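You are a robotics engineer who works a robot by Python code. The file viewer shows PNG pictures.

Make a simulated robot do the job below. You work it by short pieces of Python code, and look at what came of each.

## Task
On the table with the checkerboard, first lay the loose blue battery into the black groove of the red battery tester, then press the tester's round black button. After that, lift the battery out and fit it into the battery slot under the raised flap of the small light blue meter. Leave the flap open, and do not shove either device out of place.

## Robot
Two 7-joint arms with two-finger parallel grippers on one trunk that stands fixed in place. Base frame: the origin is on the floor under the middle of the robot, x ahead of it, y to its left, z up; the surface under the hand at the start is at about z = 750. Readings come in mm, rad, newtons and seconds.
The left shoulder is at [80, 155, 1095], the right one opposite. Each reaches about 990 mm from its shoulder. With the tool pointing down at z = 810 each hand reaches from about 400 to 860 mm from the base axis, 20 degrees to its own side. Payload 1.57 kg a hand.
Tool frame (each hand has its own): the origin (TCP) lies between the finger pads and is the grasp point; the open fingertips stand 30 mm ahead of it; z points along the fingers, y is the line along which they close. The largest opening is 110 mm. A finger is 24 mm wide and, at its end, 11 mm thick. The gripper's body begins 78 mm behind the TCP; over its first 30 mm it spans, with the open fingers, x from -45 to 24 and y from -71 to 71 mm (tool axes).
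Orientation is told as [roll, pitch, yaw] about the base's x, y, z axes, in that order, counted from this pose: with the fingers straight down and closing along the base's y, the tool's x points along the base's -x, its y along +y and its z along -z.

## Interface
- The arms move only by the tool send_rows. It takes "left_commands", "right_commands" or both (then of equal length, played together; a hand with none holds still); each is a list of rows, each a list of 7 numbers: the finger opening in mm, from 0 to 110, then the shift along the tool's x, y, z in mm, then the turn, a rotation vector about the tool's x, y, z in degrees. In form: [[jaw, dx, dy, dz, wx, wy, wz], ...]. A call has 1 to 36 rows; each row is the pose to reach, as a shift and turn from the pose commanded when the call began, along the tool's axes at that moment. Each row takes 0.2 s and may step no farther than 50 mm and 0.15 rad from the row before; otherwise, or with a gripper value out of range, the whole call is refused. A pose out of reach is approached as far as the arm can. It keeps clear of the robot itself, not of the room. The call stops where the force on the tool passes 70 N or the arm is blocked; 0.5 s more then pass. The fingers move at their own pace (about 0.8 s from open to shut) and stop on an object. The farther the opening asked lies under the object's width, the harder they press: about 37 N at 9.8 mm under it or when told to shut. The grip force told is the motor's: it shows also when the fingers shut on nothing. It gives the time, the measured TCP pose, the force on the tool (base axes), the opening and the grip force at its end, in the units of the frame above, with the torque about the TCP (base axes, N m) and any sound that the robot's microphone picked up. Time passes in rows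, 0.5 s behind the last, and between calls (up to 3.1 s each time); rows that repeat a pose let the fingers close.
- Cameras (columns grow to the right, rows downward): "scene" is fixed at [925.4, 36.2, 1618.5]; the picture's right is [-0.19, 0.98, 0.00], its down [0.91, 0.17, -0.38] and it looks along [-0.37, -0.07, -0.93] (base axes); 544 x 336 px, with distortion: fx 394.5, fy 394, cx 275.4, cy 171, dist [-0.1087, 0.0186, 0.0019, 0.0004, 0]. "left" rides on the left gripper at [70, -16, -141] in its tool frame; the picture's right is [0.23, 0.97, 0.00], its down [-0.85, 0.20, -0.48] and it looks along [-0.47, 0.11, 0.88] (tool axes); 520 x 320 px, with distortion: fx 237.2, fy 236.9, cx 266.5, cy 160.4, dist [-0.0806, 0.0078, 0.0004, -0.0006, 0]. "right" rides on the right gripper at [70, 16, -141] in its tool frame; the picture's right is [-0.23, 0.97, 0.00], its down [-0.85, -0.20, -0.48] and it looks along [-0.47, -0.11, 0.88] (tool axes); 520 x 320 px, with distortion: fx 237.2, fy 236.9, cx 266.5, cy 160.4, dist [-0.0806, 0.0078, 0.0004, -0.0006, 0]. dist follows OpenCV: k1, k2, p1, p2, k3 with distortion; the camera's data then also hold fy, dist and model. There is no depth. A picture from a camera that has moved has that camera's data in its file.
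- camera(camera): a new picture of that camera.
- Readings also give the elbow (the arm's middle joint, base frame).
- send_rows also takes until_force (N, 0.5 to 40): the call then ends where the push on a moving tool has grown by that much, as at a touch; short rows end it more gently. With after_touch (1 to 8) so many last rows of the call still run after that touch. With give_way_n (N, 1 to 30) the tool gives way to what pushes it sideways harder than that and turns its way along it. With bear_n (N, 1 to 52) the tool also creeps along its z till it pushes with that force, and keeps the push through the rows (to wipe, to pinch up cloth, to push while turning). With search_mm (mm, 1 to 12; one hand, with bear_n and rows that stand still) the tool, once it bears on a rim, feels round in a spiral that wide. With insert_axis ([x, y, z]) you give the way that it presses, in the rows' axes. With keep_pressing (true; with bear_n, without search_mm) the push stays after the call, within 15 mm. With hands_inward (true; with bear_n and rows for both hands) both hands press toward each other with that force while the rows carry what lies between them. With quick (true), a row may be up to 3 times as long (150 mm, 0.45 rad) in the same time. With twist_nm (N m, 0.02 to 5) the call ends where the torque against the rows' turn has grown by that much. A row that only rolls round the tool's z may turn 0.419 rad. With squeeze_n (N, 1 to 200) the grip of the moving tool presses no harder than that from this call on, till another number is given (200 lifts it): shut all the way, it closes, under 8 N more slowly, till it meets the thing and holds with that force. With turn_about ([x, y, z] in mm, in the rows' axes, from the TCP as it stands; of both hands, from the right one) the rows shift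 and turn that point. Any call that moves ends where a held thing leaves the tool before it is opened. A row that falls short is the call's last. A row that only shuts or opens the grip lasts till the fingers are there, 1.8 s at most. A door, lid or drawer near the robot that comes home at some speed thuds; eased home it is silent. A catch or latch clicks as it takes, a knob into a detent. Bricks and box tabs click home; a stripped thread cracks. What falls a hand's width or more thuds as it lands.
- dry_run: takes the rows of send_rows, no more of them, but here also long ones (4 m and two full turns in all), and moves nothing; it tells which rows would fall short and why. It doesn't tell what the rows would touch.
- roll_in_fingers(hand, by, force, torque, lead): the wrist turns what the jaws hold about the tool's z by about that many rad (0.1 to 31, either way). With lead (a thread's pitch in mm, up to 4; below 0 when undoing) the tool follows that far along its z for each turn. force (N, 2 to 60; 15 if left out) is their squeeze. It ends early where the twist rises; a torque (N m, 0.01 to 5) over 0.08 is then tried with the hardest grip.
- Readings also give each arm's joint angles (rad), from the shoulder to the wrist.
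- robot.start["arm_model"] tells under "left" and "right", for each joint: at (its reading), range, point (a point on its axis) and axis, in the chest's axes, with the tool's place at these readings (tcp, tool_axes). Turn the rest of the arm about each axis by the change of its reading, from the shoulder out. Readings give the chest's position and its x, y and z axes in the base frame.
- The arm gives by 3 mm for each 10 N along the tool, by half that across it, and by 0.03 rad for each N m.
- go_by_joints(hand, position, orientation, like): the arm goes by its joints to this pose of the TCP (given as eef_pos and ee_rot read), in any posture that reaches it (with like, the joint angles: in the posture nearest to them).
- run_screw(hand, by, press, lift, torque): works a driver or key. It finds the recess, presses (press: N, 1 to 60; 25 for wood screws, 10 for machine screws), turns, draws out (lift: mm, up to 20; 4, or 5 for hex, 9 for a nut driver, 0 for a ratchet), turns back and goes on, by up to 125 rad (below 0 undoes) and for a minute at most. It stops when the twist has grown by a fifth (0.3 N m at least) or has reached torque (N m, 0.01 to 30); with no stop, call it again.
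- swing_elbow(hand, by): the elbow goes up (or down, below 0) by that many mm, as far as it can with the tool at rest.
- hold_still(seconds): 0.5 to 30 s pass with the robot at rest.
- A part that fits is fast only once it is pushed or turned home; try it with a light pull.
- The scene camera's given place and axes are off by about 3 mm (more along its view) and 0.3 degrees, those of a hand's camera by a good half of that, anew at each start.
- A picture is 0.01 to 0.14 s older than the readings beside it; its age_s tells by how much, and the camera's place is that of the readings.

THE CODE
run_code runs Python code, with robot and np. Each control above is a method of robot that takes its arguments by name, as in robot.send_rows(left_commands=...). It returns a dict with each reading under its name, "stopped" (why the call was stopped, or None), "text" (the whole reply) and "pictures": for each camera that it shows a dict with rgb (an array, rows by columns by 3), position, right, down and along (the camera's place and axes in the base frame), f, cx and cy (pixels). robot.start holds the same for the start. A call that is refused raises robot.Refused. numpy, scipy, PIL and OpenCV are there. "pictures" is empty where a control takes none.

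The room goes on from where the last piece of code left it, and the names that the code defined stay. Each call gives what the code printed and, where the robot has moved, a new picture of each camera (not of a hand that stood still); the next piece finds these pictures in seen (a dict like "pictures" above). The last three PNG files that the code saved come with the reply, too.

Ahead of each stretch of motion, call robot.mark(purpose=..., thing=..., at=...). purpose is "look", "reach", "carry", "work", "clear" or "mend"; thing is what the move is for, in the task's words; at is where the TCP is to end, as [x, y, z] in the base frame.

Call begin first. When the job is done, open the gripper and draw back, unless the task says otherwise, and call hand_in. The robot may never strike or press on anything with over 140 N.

Request:
begin()

```text
The code runs in /workdir/runs/start0.
time_s: 0.0
left_eef_pos: [551.6, 162.3, 989.2]
left_ee_rot: [0.0, 0.002, 0.001]
left_contact_force: [-1.0, -0.2, 0.8]
left_torque: [0.01, -0.01, -0.04]
left_width: 110.1
left_gripper_force: 0.1
left_joint angles: [-0.11, 0.398, -0.098, 1.923, -0.166, 0.829, 0.133]
left_elbow: [265.3, 195.6, 1444.3]
right_eef_pos: [572.8, -234.3, 990.6]
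right_ee_rot: [0.001, 0.0, 0.001]
right_contact_force: [0.2, -0.2, -0.2]
right_torque: [-0.02, 0.0, -0.01]
right_width: 109.9
right_gripper_force: 0.0
right_joint angles: [0.073, 0.431, -0.051, 1.822, -0.178, 0.874, -0.005]
right_elbow: [276.9, -226.9, 1429.2]
chest position: [83.2, -0.9, 1095.2]
chest axes: [[1.0, -0.0002, -0.0033], [0.0002, 1.0, 0.0002], [0.0033, -0.0002, 1.0]]
at 0 s; pictures: scene, right, left
```

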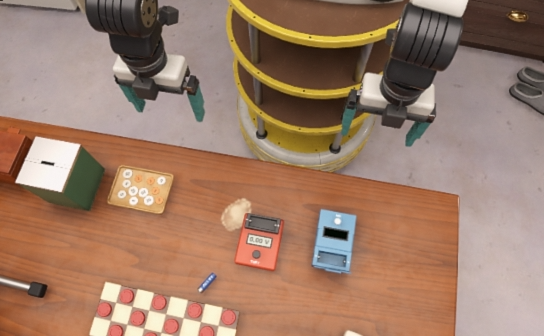

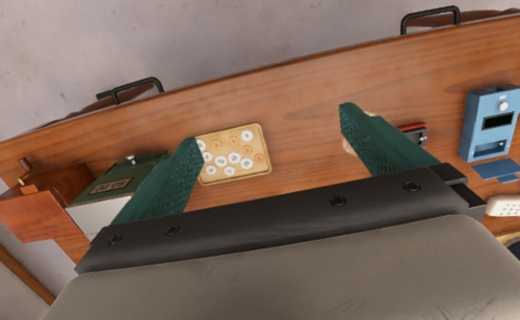

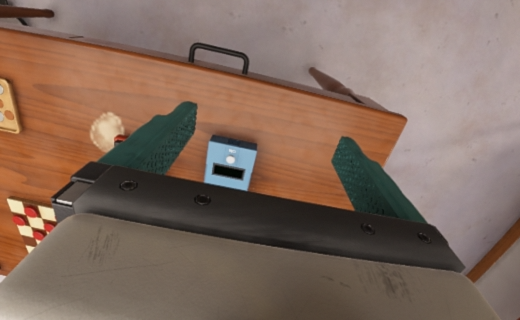

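```python
import cv2, json
from PIL import Image
S=robot.start
print(S.keys())
for k,v in S['pictures'].items():
    print(k,{a:(b if a!='rgb' else b.shape) for a,b in v.items()})
print(S['arm_model'])
def crop(p,x0,y0,x1,y1,s,name):
    im=p['rgb'] if isinstance(p,dict) else p
    c=im[y0:y1,x0:x1]
    c=cv2.resize(c,None,fx=s,fy=s,interpolation=cv2.INTER_CUBIC)
    Image.fromarray(c).save(name)
crop(S['pictures']['scene'],180,185,380,310,6,'a.png')
crop(S['pictures']['right'],370,70,520,230,6,'b.png')
crop(S['pictures']['left'],170,110,300,210,6,'c.png')
```

```text
dict_keys(['stopped', 'text', 'time_s', 'left_eef_pos', 'left_ee_rot', 'left_contact_force', 'left_torque', 'left_width', 'left_gripper_force', 'left_joint angles', 'left_elbow', 'right_eef_pos', 'right_ee_rot', 'right_contact_force', 'right_torque', 'right_width', 'right_gripper_force', 'right_joint angles', 'right_elbow', 'chest position', 'chest axes', 'pictures', 'arm_model'])
scene {'position': array([ 925.4,   36.2, 1618.5]), 'right': array([-0.1859,  0.9826,  0.    ]), 'down': array([ 0.9091,  0.172 , -0.3793]), 'along': array([-0.3727, -0.0705, -0.9253]), 'f': 394.5, 'cx': 275.4, 'cy': 171.0, 'fy': 394.0, 'dist': array([-0.1087,  0.0186,  0.0019,  0.0004,  0.    ]), 'model': 'radial', 'age_s': 0.098, 'rgb': (336, 544, 3)}
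right {'position': array([ 503.1, -218.4, 1132.2]), 'right': array([2.277e-01, 9.738e-01, 4.000e-04]), 'down': array([ 0.855 , -0.2   ,  0.4784]), 'along': array([ 0.466 , -0.1086, -0.8781]), 'f': 237.2, 'cx': 266.5, 'cy': 160.4, 'fy': 236.9, 'dist': array([-0.0806,  0.0078,  0.0004, -0.0006,  0.    ]), 'model': 'radial', 'age_s': 0.046, 'rgb': (320, 520, 3)}
left {'position': array([ 480.4,  146.7, 1130.3]), 'right': array([-2.274e-01,  9.738e-01,  7.000e-04]), 'down': array([0.8553, 0.1994, 0.4782]), 'along': array([ 0.4655,  0.1094, -0.8783]), 'f': 237.2, 'cx': 266.5, 'cy': 160.4, 'fy': 236.9, 'dist': array([-0.0806,  0.0078,  0.0004, -0.0006,  0.    ]), 'model': 'radial', 'age_s': 0.037, 'rgb': (320, 520, 3)}
{'left': {'at': [-0.10996, 0.39741, -0.09809, 1.92405, -0.16581, 0.82938, 0.13177], 'range': [[-2.25147, 2.25147], [-1.46608, 2.05949], [-2.56563, 2.56563], [0.03491, 2.56563], [-2.86234, 2.86234], [-2.00713, 2.00713], [-3.00197, 3.00197]], 'point': [[-3.1, 131.3, -147.7], [-3.6, 155.2, 0.4], [41.3, 167.6, 108.4], [181.7, 193.9, 346.0], [289.7, 186.0, 299.4], [463.4, 163.1, 140.7], [463.8, 163.0, 70.7]], 'axis': [[-0.0032, 0.1595, 0.9872], [0.1102, 0.9812, -0.1582], [-0.3818, -0.1051, -0.9183], [0.0199, 0.9923, -0.1219], [-0.7349, 0.0972, 0.6712], [0.1316, 0.9913, 0.0005], [-0.0056, 0.0002, 1.0]], 'slides': [False, False, False, False, False, False, False], 'tcp': [464.8, 163.0, -102.3], 'tool_axes': [[-1.0, 0.0001, -0.0056], [0.0001, 1.0, -0.0002], [0.0056, -0.0002, -1.0]]}, 'right': {'at': [0.07261, 0.43127, -0.05149, 1.82125, -0.1789, 0.87476, -0.00576], 'range': [[-2.25147, 2.25147], [-1.46608, 2.05949], [-2.56563, 2.56563], [0.03491, 2.56563], [-2.86234, 2.86234], [-2.00713, 2.00713], [-3.00197, 3.00197]], 'point': [[-3.1, -130.9, -147.7], [-3.6, -154.8, 0.4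], [45.1, -175.3, 105.5], [193.6, -225.1, 334.3], [303.5, -232.6, 292.8], [486.0, -233.7, 142.3], [486.5, -233.7, 72.3]], 'axis': [[0.0032, 0.1591, -0.9872], [0.072, 0.9847, 0.159], [0.4141, -0.1745, 0.8934], [0.1186, 0.9834, 0.1371], [0.7717, -0.0044, -0.636], [0.0056, 1.0, -0.0002], [0.0067, -0.0002, -1.0]], 'slides': [False, False, False, False, False, False, False], 'tcp': [487.7, -233.7, -100.6], 'tool_axes': [[-1.0, -0.0003, -0.0067], [-0.0003, 1.0, -0.0002], [0.0067, -0.0002, -1.0]]}}
at 0 s; pictures: a.png, b.png, c.png
```

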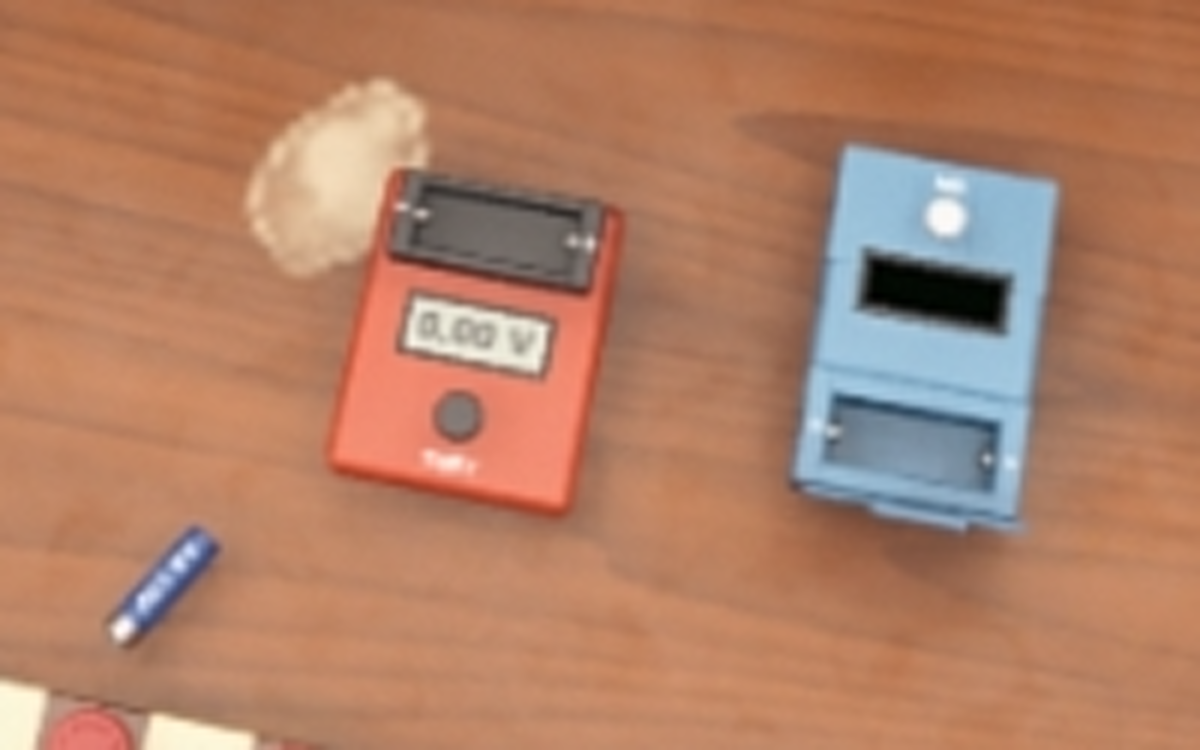

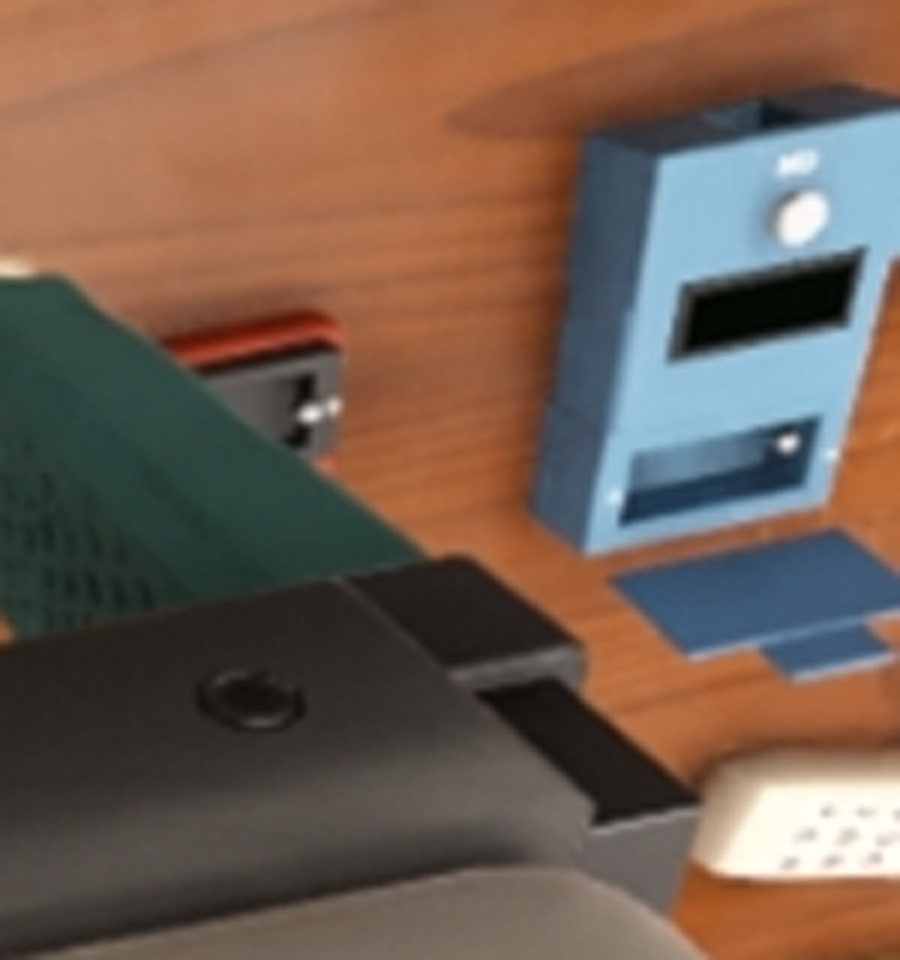

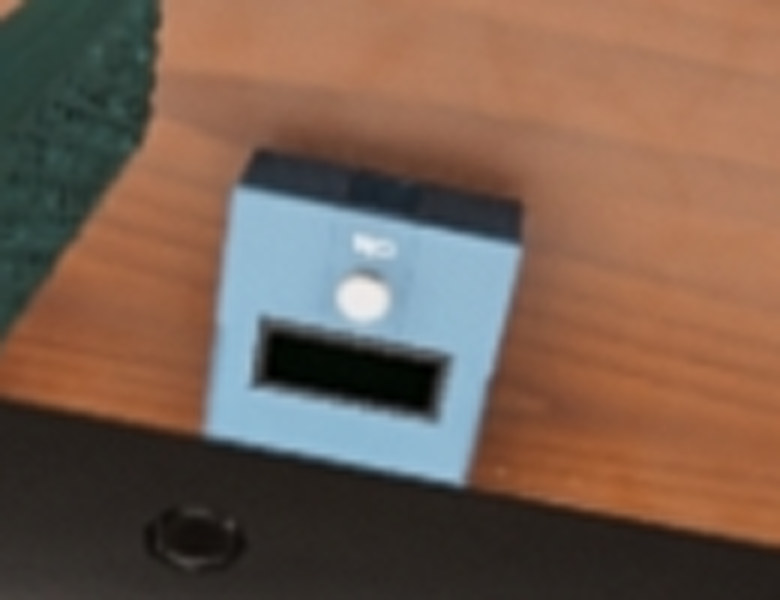

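```python
from scipy.spatial.transform import Rotation as Rot
np.set_printoptions(precision=2,suppress=True,linewidth=150)
def K(p): return np.array([[p['f'],0,p['cx']],[0,p.get('fy',p['f']),p['cy']],[0,0,1.]])
def Rc(p):
    M=np.array([p['right'],p['down'],p['along']]).T
    u,s,vt=np.linalg.svd(M); return u@vt
def ray(p,u,v):
    n=cv2.undistortPointsIter(np.array([[[u,v]]],float),K(p),np.array(p['dist'],float),None,None,(3,100,1e-10))[0,0]
    d=Rc(p)@np.array([n[0],n[1],1.]); return np.array(p['position'],float),d/np.linalg.norm(d)
def onz(p,u,v,z):
    o,d=ray(p,u,v); return o+d*(z-o[2])/d[2]
def proj(p,X):
    X=np.atleast_2d(np.array(X,float)); c=(X-p['position'])@Rc(p)
    return cv2.projectPoints(c,np.zeros(3),np.zeros(3),K(p),np.array(p['dist'],float))[0].reshape(-1,2)
def tri(*obs):
    A=np.zeros((3,3));b=np.zeros(3);rs=[]
    for p,u,v in obs:
        o,d=ray(p,u,v);M=np.eye(3)-np.outer(d,d);A+=M;b+=M@o;rs.append((o,M))
    X=np.linalg.solve(A,b); return X,[round(float(np.linalg.norm(M@(X-o))),2) for o,M in rs]
def cp(x0,y0,s): return lambda u,v:(x0+(u+.5)/s-.5,y0+(v+.5)/s-.5)
sc,r0,l0=[S['pictures'][k] for k in('scene','right','left')]
A=cp(180,185,6);B=cp(370,70,6);C=cp(170,110,6)
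print('white btn',tri((sc,*A(944,217)),(r0,*B(803,217)),(l0,*C(362,298))))
print('meter top near -y',tri((sc,*A(846,145)),(r0,*B(659,156)),(l0,*C(235,185))))
print('meter top near +y',tri((sc,*A(1059,183)),(l0,*C(522,245))))
print('meter top far -y',tri((sc,*A(792,478)),(r0,*B(586,554))))
print('slot near -y',tri((sc,*A(835,393)),(r0,*B(632,452))))
print('slot near +y',tri((sc,*A(1001,420)),(r0,*B(819,417))))
print('slot far -y',tri((sc,*A(823,463)),(r0,*B(618,527))))
print('slot far +y',tri((sc,*A(994,493)),(r0,*B(804,484))))
print('contact +y',tri((sc,*A(986,459)),(r0,*B(787,442))))
print('flap top -y',tri((sc,*A(800,492)),(r0,*B(692,658))))
print('tab -y',tri((sc,*A(873,511)),(r0,*B(795,680))))
print('tab +y',tri((sc,*A(965,528)),(r0,*B(893,659))))
print('tester contact +y',tri((sc,*A(573,241)),(r0,*B(310,412))))
print('tester mark +y',tri((sc,*A(590,243)),(r0,*B(333,405))))
print('meter bottom near -y',tri((l0,*C(256,150)),(r0,*B(584,135))))
for n,(u,v),z in [('bat +',(120,632),757),('bat -',(207,535),757),('btn',(458,416),775),('groove',(497,228),775)]:
    print(n,onz(sc,*A(u,v),z))
```

```text
white btn (array([676.89, 129.51, 784.82]), [4.32, 3.45, 1.65])
meter top near -y (array([654.38,  90.28, 777.32]), [3.67, 3.03, 1.54])
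meter top near +y (array([655.38, 169.46, 771.72]), [1.29, 1.29])
meter top far -y (array([779.26,  89.61, 777.94]), [3.79, 3.79])
slot near -y (array([746.69,  99.61, 776.8 ]), [3.25, 3.25])
slot near +y (array([746.48, 158.43, 778.73]), [2.42, 2.42])
slot far -y (array([772.11,  99.34, 777.31]), [3.48, 3.48])
slot far +y (array([771.38, 160.38, 776.68]), [3.54, 3.54])
contact +y (array([758.91, 156.79, 770.94]), [3.48, 3.48])
flap top -y (array([790.15,  90.98, 820.94]), [4.6, 4.6])
tab -y (array([794.53, 113.98, 833.15]), [3.68, 3.68])
tab +y (array([794.71, 144.24, 833.18]), [3.41, 3.41])
tester contact +y (array([710.05,  -2.64, 778.76]), [2.92, 2.92])
tester mark +y (array([709.46,   3.73, 778.76]), [3.15, 3.15])
meter bottom near -y (array([653.24,  91.38, 752.43]), [0.63, 0.63])
bat + [ 876.81 -137.    757.  ]
bat - [ 837.65 -114.61  757.  ]
btn [781.6  -33.37 775.  ]
groove [711.37 -33.31 775.  ]
at 0 s; pictures: none, as the robot has not moved
```

```python
crop(sc,100,45,220,135,9,'a.png')
crop(sc,330,65,450,155,9,'b.png')
crop(sc,190,265,225,300,24,'c.png')
```

```text
at 0 s; pictures: a.png, b.png, c.png
```

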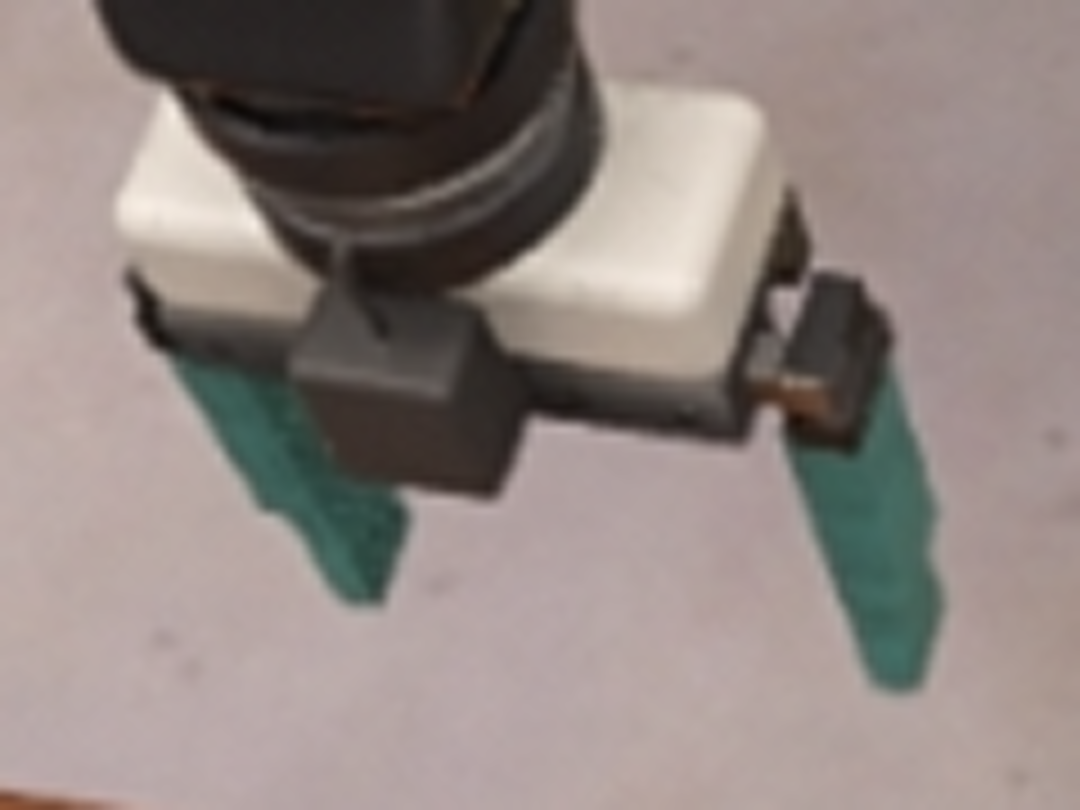

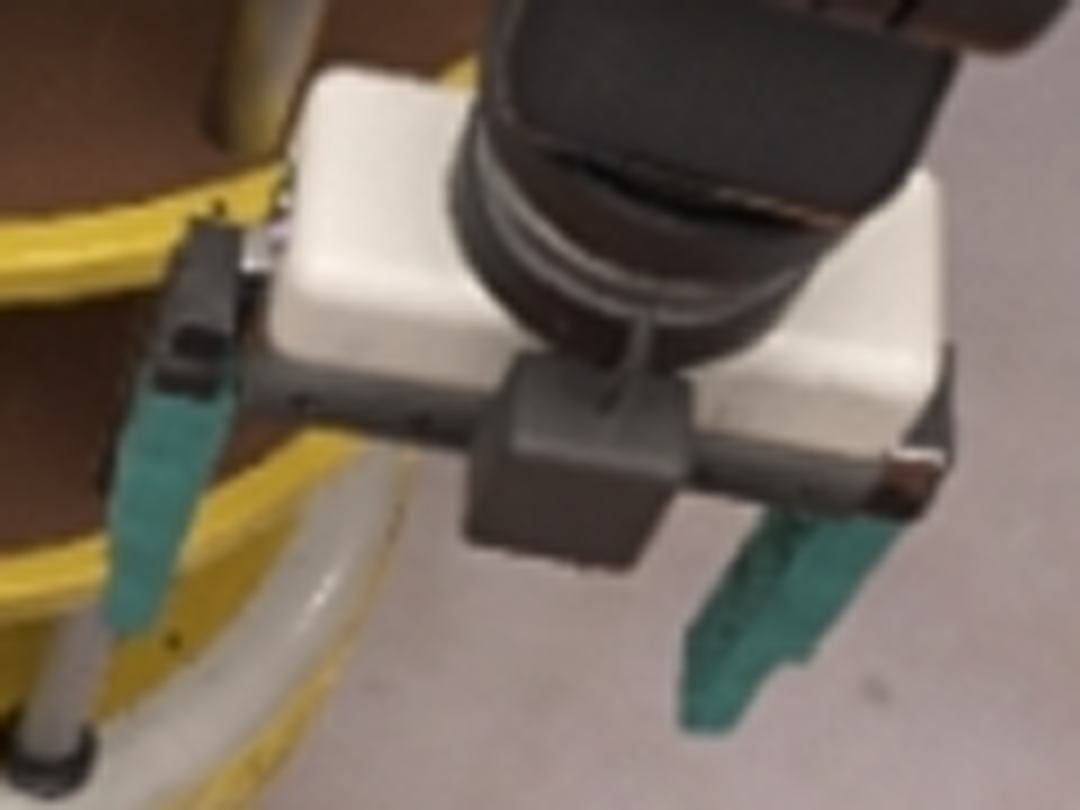

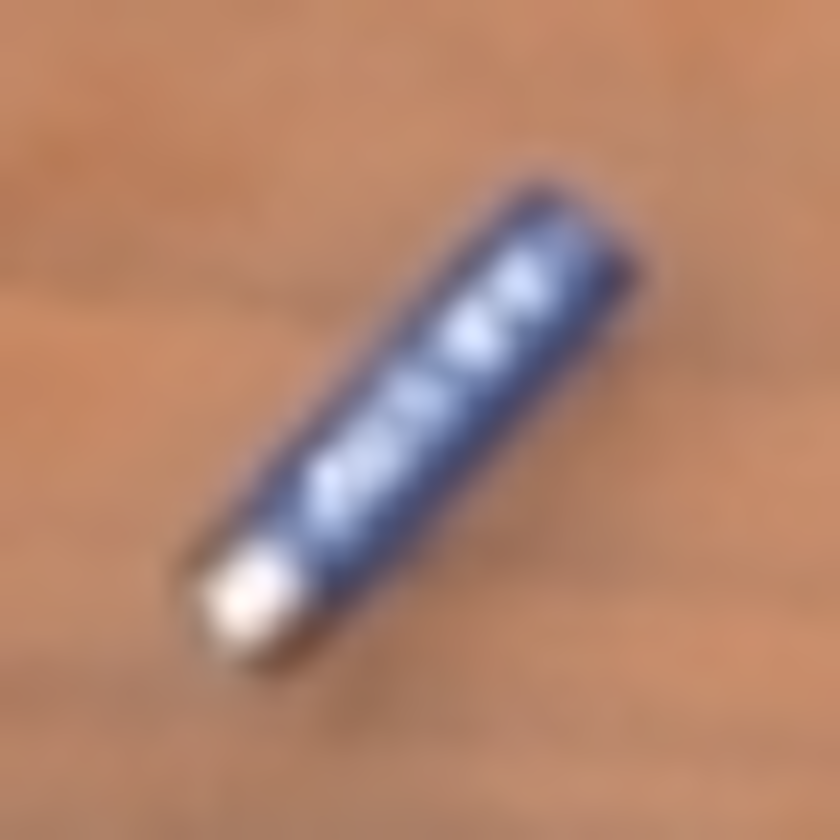

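```python
crop(r0,80,80,480,260,3,'a.png')
crop(sc,240,208,290,240,22,'b.png')
crop(sc,308,244,358,276,22,'c.png')
```

```text
at 0 s; pictures: a.png, b.png, c.png
```

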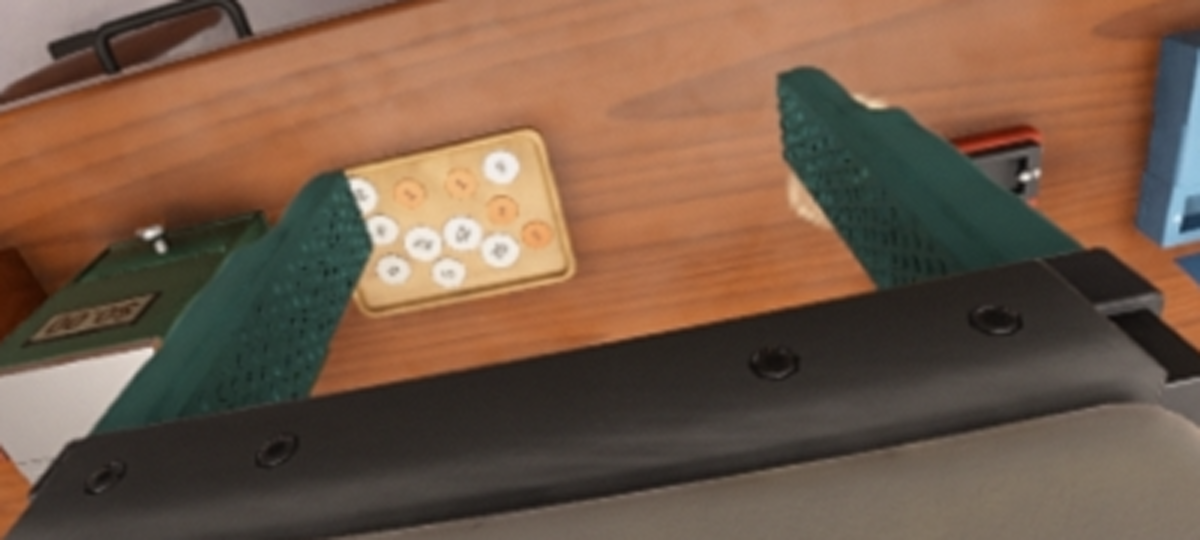

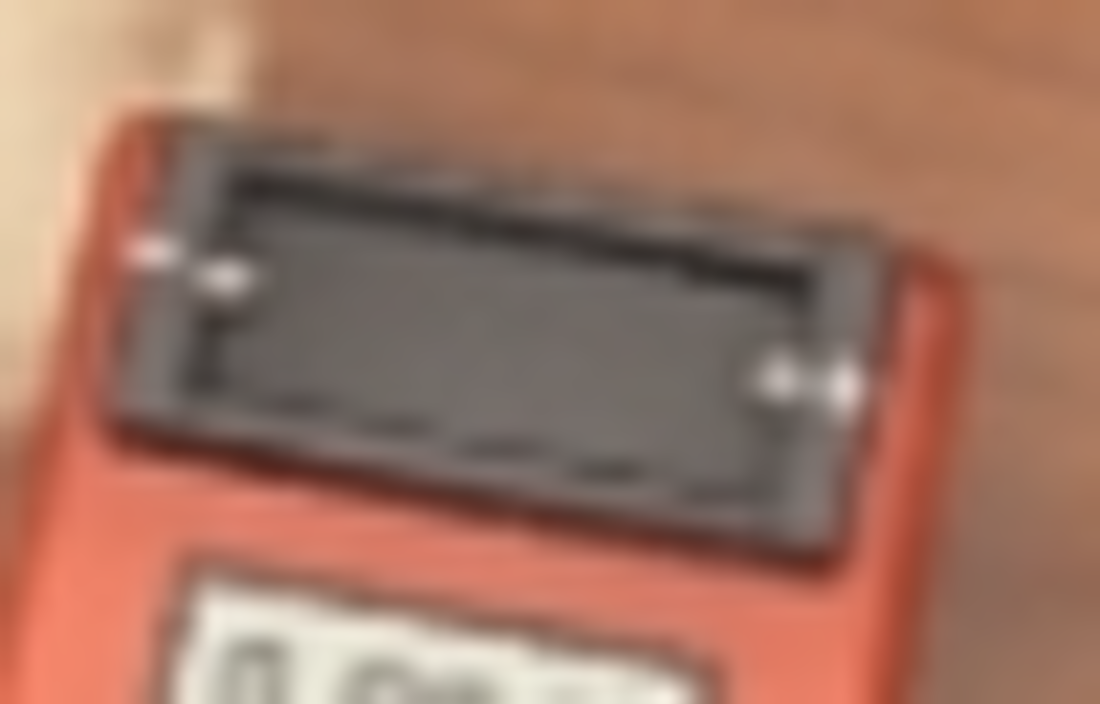

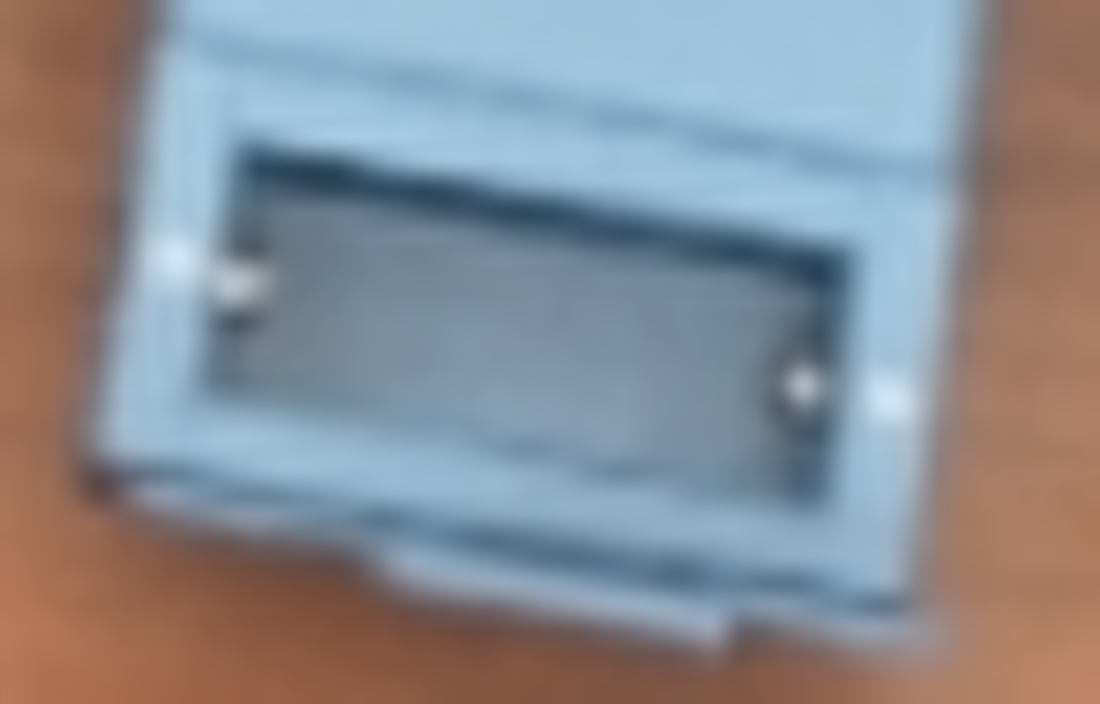

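```python
def avg(cam,n=8):
    ps=[robot.camera(camera=cam)['pictures'][cam] for _ in range(n)]
    p=dict(ps[-1]); p['f32']=np.mean([q['rgb'].astype(np.float32) for q in ps],0); p['rgb']=np.clip(p['f32']+.5,0,255).astype(np.uint8); return p
scA=avg('scene',12); rA=avg('right',12)
def ortho(p,x0,x1,y0,y1,z,s,name=None,grid=10,stretch=False):
    # picture: right=+y, down=+x
    ys=np.arange(y0,y1,1/s)+.5/s; xs=np.arange(x0,x1,1/s)+.5/s
    Y,X=np.meshgrid(ys,xs); P=np.stack([X,Y,np.full_like(X,z)],-1).reshape(-1,3)
    c=(P-p['position'])@Rc(p); a=c[:,0]/c[:,2]; b=c[:,1]/c[:,2]; r2=a*a+b*b
    k1,k2,p1,p2,k3=p['dist']; g=1+k1*r2+k2*r2*r2
    u=(a*g+2*p1*a*b+p2*(r2+2*a*a))*p['f']+p['cx']; v=(b*g+p1*(r2+2*b*b)+2*p2*a*b)*p['fy']+p['cy']
    im=cv2.remap(p.get('f32',p['rgb'].astype(np.float32)),u.reshape(X.shape).astype(np.float32),v.reshape(X.shape).astype(np.float32),cv2.INTER_CUBIC)
    if stretch:
        lo,hi=stretch; im=(im-lo)*255/(hi-lo)
    im=np.ascontiguousarray(np.clip(im,0,255).astype(np.uint8))
    if grid:
        for y in np.arange(np.ceil(y0/grid)*grid,y1,grid):
            c_=int((y-y0)*s); cv2.line(im,(c_,0),(c_,8),(255,255,0),1); cv2.putText(im,str(int(y)),(c_-12,20),0,.4,(255,255,0),1)
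            for x in np.arange(np.ceil(x0/grid)*grid,x1,grid): cv2.circle(im,(c_,int((x-x0)*s)),1,(0,255,0),-1)
        for x in np.arange(np.ceil(x0/grid)*grid,x1,grid):
            r_=int((x-x0)*s); cv2.line(im,(0,r_),(8,r_),(255,255,0),1); cv2.putText(im,str(int(x)),(10,r_+4),0,.4,(255,255,0),1)
    if name: Image.fromarray(im).save(name)
    return im
a=ortho(scA,735,790,80,180,777,10,stretch=(110,255)); b=ortho(rA,730,785,80,180,777,10,stretch=(110,255))
Image.fromarray(np.vstack([a,b])).save('a.png')
ortho(scA,810,920,-180,-70,757,8,'b.png')
R0=np.diag([-1.,1,-1])
def Rtool(rpy): return Rot.from_euler('xyz',rpy).as_matrix()@R0
def rpy_of(R): return Rot.from_matrix(R@R0.T).as_euler('xyz')
Rt=Rtool(S['right_ee_rot']);Pt=np.array(S['right_eef_pos'])
F=cp(80,80,3)
def on_tool_plane(p,Pt,Rt,u,v,ax,val):
    o,d=ray(p,u,v);o=Rt.T@(o-Pt);d=Rt.T@d;return o+d*(val-o[ax])/d[ax]
for uv,y in [((779,73),55),((779,95),55),((785,160),55),((877,288),55),((343,171),-55),((373,245),-55),((310,396),-55)]:
    print(uv,on_tool_plane(r0,Pt,Rt,*F(*uv),1,y),on_tool_plane(r0,Pt,Rt,*F(*uv),2,30))
```

```text
(779, 73) [16.38 55.   18.54] [12.57 57.78 30.  ]
(779, 95) [10.4 55.  20.6] [ 6.96 57.25 30.  ]
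(785, 160) [-6.61 55.   20.82] [-10.92  57.2   30.  ]
(877, 288) [ -6.89  55.   -37.86] [-57.    80.44  30.  ]
(343, 171) [ 13.27 -55.    27.46] [ 12.43 -56.07  30.  ]
(373, 245) [ -9.17 -55.    27.43] [-10.37 -56.08  30.  ]
(310, 396) [-11.45 -55.   -31.91] [-57.25 -95.14  30.  ]
at 0 s; pictures: a.png, b.png
```

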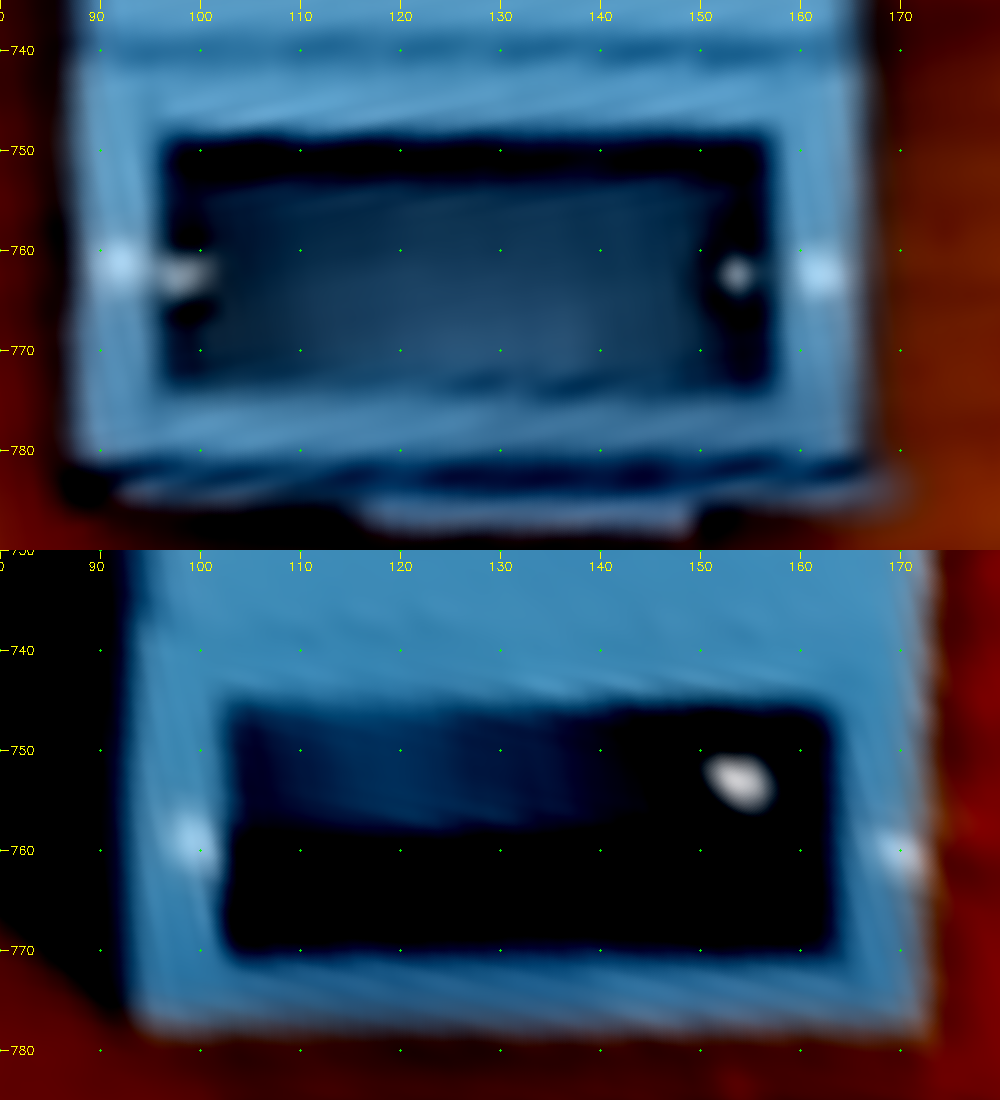

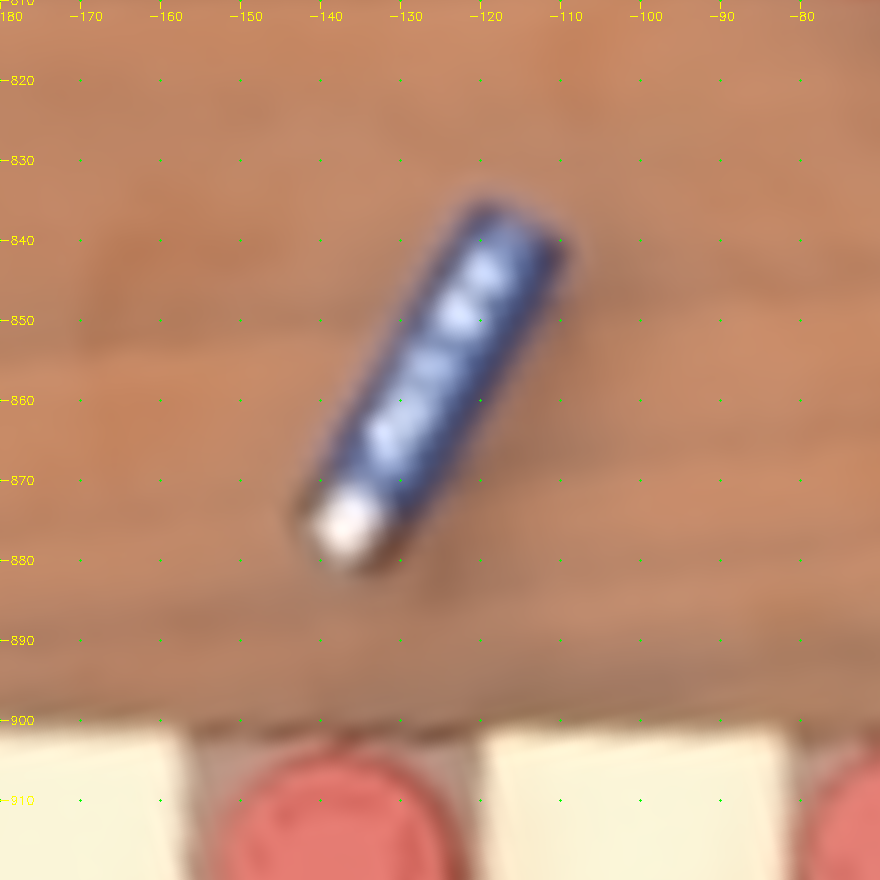

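```python
a=ortho(scA,685,740,-80,20,779,10); b=ortho(rA,680,735,-80,20,779,10)
Image.fromarray(np.vstack([a,b])).save('a.png')
def Rpose(yaw,lean=0,side=0):
    # yaw deg; lean: fingers point toward hand-forward (-tool x); side: about hand-forward axis
    return Rot.from_euler('z',yaw,degrees=True).as_matrix()@Rot.from_euler('x',side,degrees=True).as_matrix()@Rot.from_euler('y',-lean,degrees=True).as_matrix()@R0
cmd={h:[np.array(S[h+'_eef_pos'],float),Rtool(S[h+'_ee_rot'])] for h in('left','right')}
def row(h,jaw,P,R):
    P0,R_=cmd[h]; return [float(jaw),*map(float,R_.T@(np.array(P)-P0)),*map(float,Rot.from_matrix(R_.T@R).as_rotvec(degrees=True))]
for lean in (0,8,12,15,18):
  for side in (0,):
    R=Rpose(-29.3,lean,side); tip=np.array([858.5,-126.3,755]); P=tip-30*R[:,2]
    r=robot.dry_run(right_commands=[row('right',40,P+[0,0,60],R),row('right',40,P,R)])
    W=P-243*R[:,2]
    print(lean,side,P,np.linalg.norm(W-[80,-155,1095]),r['text'])
```

```text
0 0 [ 858.5 -126.3  785. ] 781.9046872861167 right hand would fall short: row 1, 2 (row 1: the arm is stretched; short by 41.0 mm and 0.052 rad; no clear posture reaches the last pose from here; it does with the tool turned by [0.14, -0.506, 0.0] rad about the base axes)
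8 0 [ 854.86 -124.26  784.71] 750.1065279822526 right hand would fall short: row 1, 2 (row 1: the arm is stretched; short by 5.0 mm and 0.0 rad; no clear posture reaches the last pose from here; it does with the tool turned by [0.14, -0.506, 0.052] rad about the base axes)
12 0 [ 853.06 -123.25  784.34] 734.8175163332487 every row is in reach
15 0 [ 851.73 -122.5   783.98] 723.7026699413079 every row is in reach
18 0 [ 850.42 -121.76  783.53] 712.9399266706689 every row is in reach
at 0 s; pictures: scene, a.png
```

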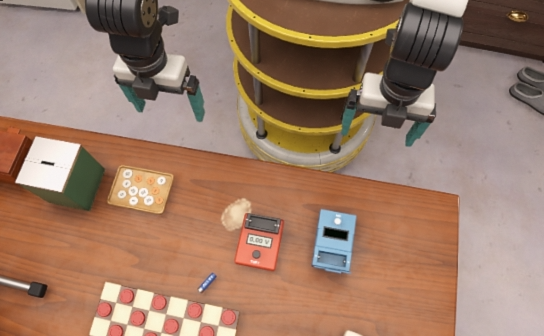

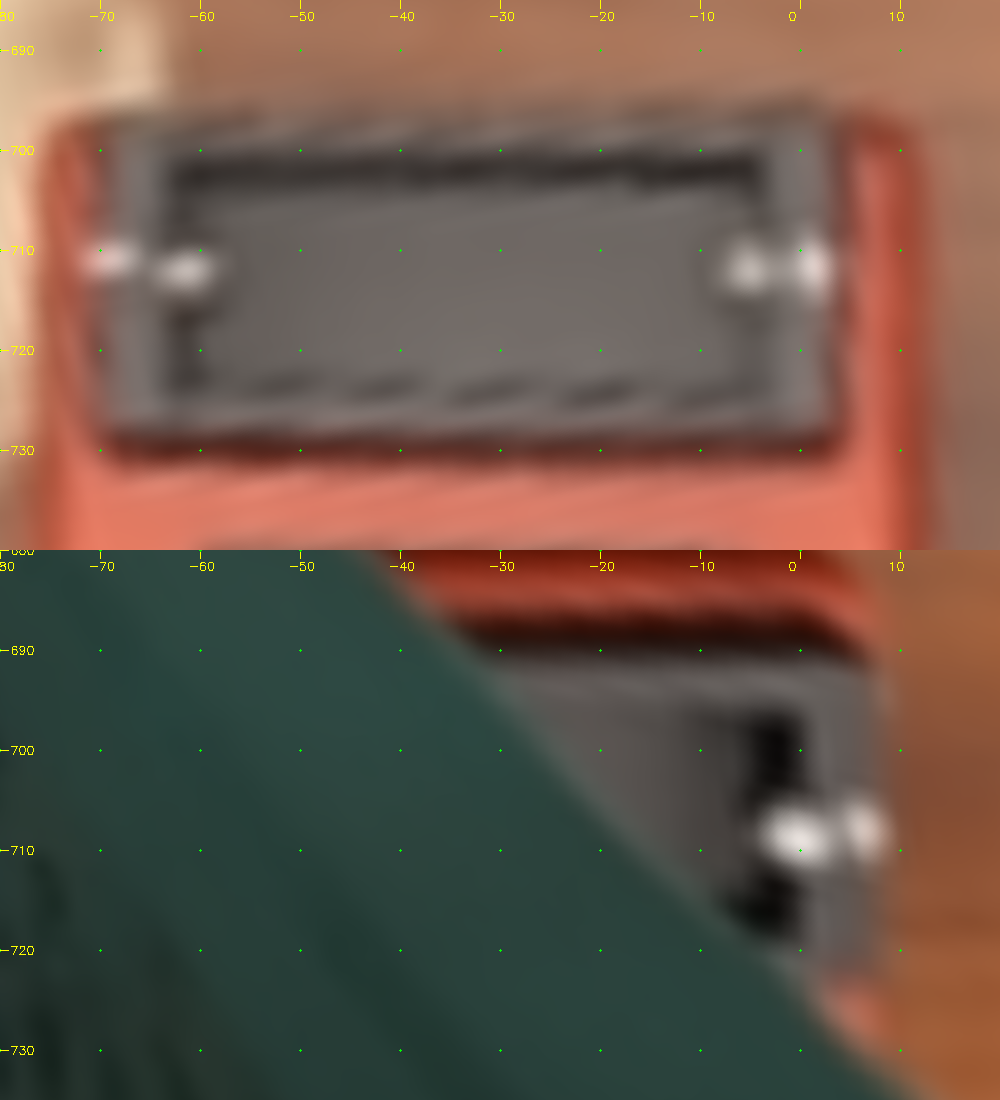

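```python
from scipy.spatial.transform import Slerp
from scipy.interpolate import PchipInterpolator
camP=Rt.T@(r0['position']-Pt); camR=Rt.T@Rc(r0); print(camP,camR)
def simcam(P,R):
    p=dict(r0); M=R@camR; p['position']=P+R@camP; p['right'],p['down'],p['along']=M.T; return p
def tcp(tip,R): return np.array(tip,float)-30*R[:,2]
Rg=Rpose(-29.3,13); tipg=np.array([858.5,-126.3,755]); Ppre=tcp(tipg+[0,0,40],Rg)
sl=Slerp([0,1],Rot.from_matrix([Rt,Rg]))
pts=[[858,-126,757],[710,-63,779],[710,0,779],[760,95,777],[760,165,777]]
for s in(.4,.5,.6,.7,.8,1):
    P=Pt+(Ppre-Pt)*s; R=sl(s).as_matrix(); p=simcam(P,R)
    print(s,P,proj(p,pts).round().tolist(),np.linalg.norm(p['position']-pts[3]).round())
print(proj(r0,[Pt+Rt@[0,y,30] for y in(-30,-18,0,18,30)]))
```

```text
[  69.68   16.11 -141.58] [[-0.23 -0.85 -0.47]
 [ 0.97 -0.2  -0.11]
 [ 0.   -0.48  0.88]]
0.4 [ 684.73 -189.78  924.05] [[349.0, 167.0], [376.0, 63.0], [429.0, 41.0], [507.0, 52.0], [562.0, 31.0]] 406.0
0.5 [ 712.71 -178.65  907.42] [[344.0, 156.0], [365.0, 37.0], [425.0, 8.0], [515.0, 17.0], [579.0, -11.0]] 374.0
0.6 [ 740.69 -167.52  890.78] [[336.0, 145.0], [348.0, 8.0], [415.0, -30.0], [522.0, -24.0], [603.0, -67.0]] 342.0
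0.7 [ 768.67 -156.39  874.14] [[326.0, 134.0], [322.0, -24.0], [398.0, -75.0], [527.0, -75.0], [661.0, -164.0]] 312.0
0.8 [ 796.65 -145.26  857.5 ] [[311.0, 125.0], [285.0, -60.0], [370.0, -129.0], [536.0, -147.0], [922.0, -498.0]] 282.0
1 [ 852.61 -123.    824.23] [[265.0, 111.0], [153.0, -141.0], [247.0, -334.0], [958.0, -1274.0], [110686.0, -176228.0]] 230.0
[[230.2  143.67]
 [244.72 140.49]
 [266.95 135.65]
 [289.62 130.76]
 [304.94 127.47]]
at 0 s; pictures: none, as the robot has not moved
```

```python
jawc={'left':110.,'right':110.}
def plan(h,ways,n,ease=True):
    # ways: list of (P,R,jaw); smooth path through them
    P0,R_=cmd[h]; Ps=np.array([P0]+[w[0] for w in ways],float); Rs=[R_]+[w[1] for w in ways]; Js=[jawc[h]]+[w[2] for w in ways]
    d=[max(np.linalg.norm(Ps[i+1]-Ps[i]),200*Rot.from_matrix(Rs[i].T@Rs[i+1]).magnitude(),1e-3) for i in range(len(ways))]
    t=np.r_[0,np.cumsum(d)]/sum(d); t[-1]=1
    f=PchipInterpolator(t,Ps); sl=Slerp(t,Rot.from_matrix(Rs))
    u=np.arange(1,n+1)/n
    if ease: u=np.clip(.35*u+.65*(3*u*u-2*u**3),0,1)
    return [(f(s),sl(s).as_matrix(),float(np.interp(s,t,Js))) for s in u]
last={}
def go(h,poses,**kw):
    rows=[row(h,j,P,R) for P,R,j in poses]
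    r=robot.send_rows(**{h+'_commands':rows},**kw)
    if r['stopped'] is None: cmd[h]=[np.array(poses[-1][0],float),poses[-1][1]]
    else: cmd[h]=[np.array(r[h+'_eef_pos'],float),Rtool(r[h+'_ee_rot'])]
    jawc[h]=poses[-1][2]; last[h]=r
    Rm=Rtool(r[h+'_ee_rot']);Pm=np.array(r[h+'_eef_pos'])
    print('stopped',r['stopped'],'t',r['time_s'],'pos',Pm,'cmd',cmd[h][0],'rot',np.degrees(r[h+'_ee_rot']),'tip',Pm+30*Rm[:,2],'F',r[h+'_contact_force'],'T',r[h+'_torque'],'w',r[h+'_width'],'g',r[h+'_gripper_force'])
    for l in r['text'].split('\n'):
        if not l.startswith(('left_','right_','chest','time_s')): print('  >',l)
    return r
Rm_=Rpose(-8,4); Pm_=np.array([720,-160,930.])
print(proj(simcam(Pm_,Rm_),pts).round().tolist())
robot.mark(purpose='reach',thing='loose blue battery',at=tcp(tipg,Rg).round().tolist())
r=go('right',plan('right',[(Pm_,Rm_,40)],7))
r1=avg('right',4); pose1=(np.array(r['right_eef_pos']),Rtool(r['right_ee_rot']))
crop(r1,260,0,520,200,5,'a.png')
```

```text
[[317.0, 160.0], [341.0, 52.0], [395.0, 32.0], [474.0, 48.0], [527.0, 31.0]]
stopped None t 2.5 pos [ 720.9 -160.7  930.9] cmd [ 720. -160.  930.] rot [ 0.17 -4.13 -8.02] tip [ 723.05 -160.91  900.98] F [0.9, 0.3, -0.8] T [0.03, -0.03, -0.02] w 40.2 g 0.1
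  > right joints allow a turn about the tool's z of: [3.491, -3.665]
at 2 s; pictures: scene, right, a.png
```

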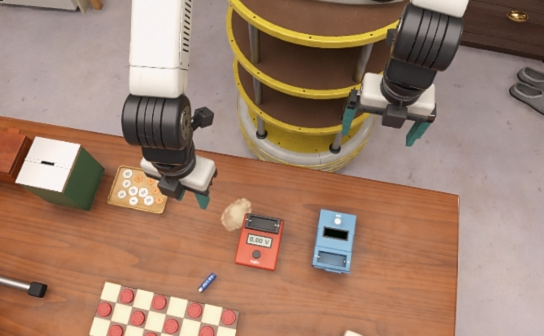

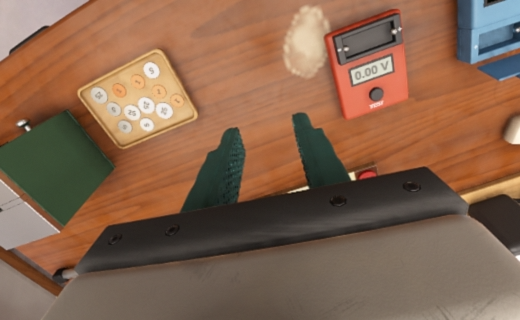

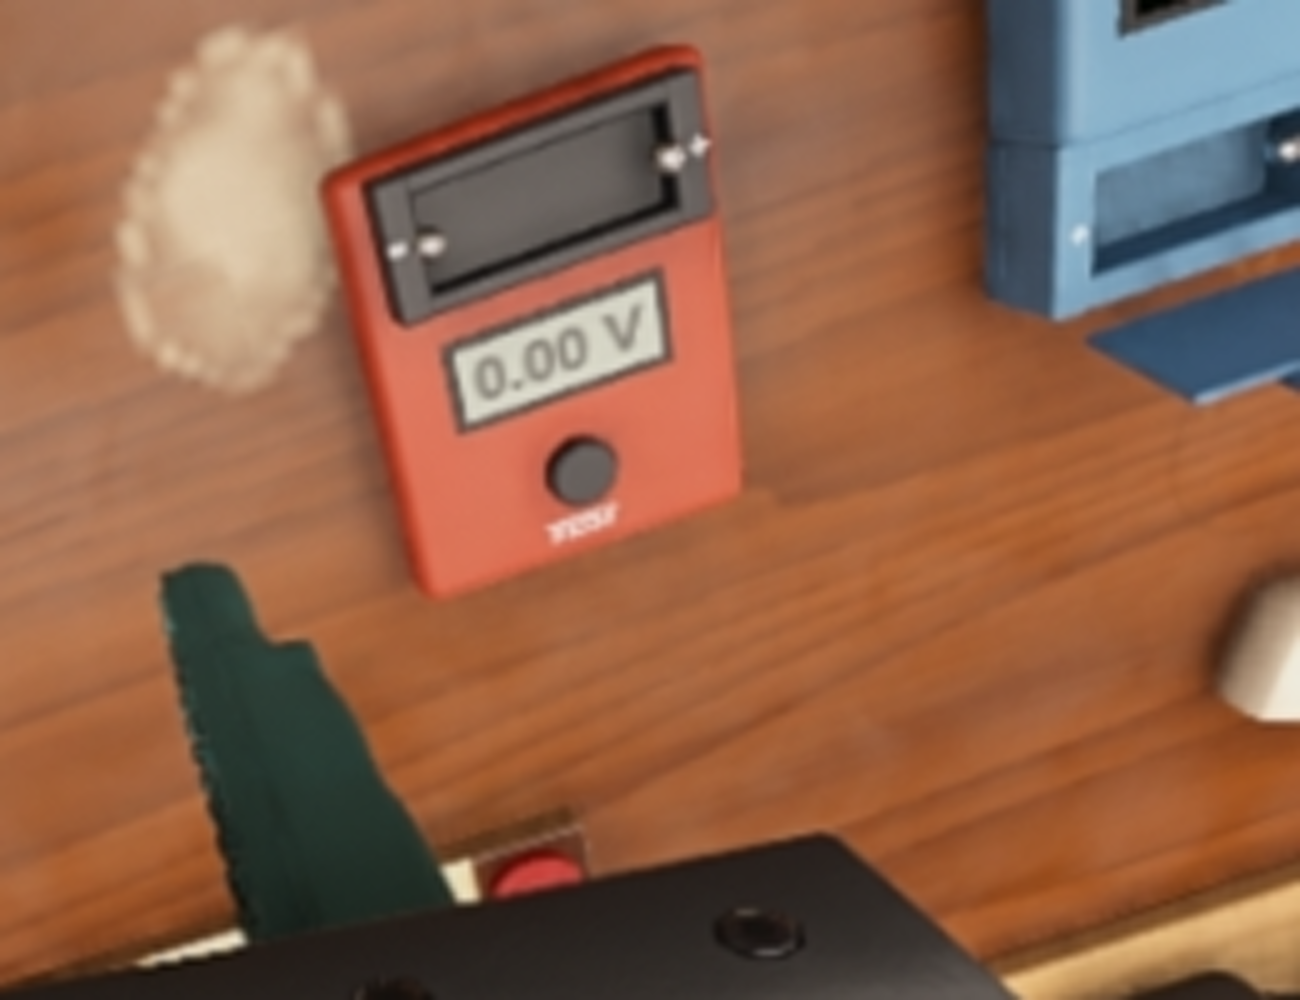

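```python
lA=avg('left',6)
ims=[ortho(p,560,960,-420,240,750,1.5,grid=50) for p in(scA,rA,r1,lA)]
Image.fromarray(np.vstack([np.hstack(ims[:2]),np.hstack(ims[2:])])).save('a.png')
crop(r1,320,0,420,125,11,'b.png')
crop(r1,450,0,520,90,14,'c.png')
```

```text
at 2 s; pictures: a.png, b.png, c.png
```

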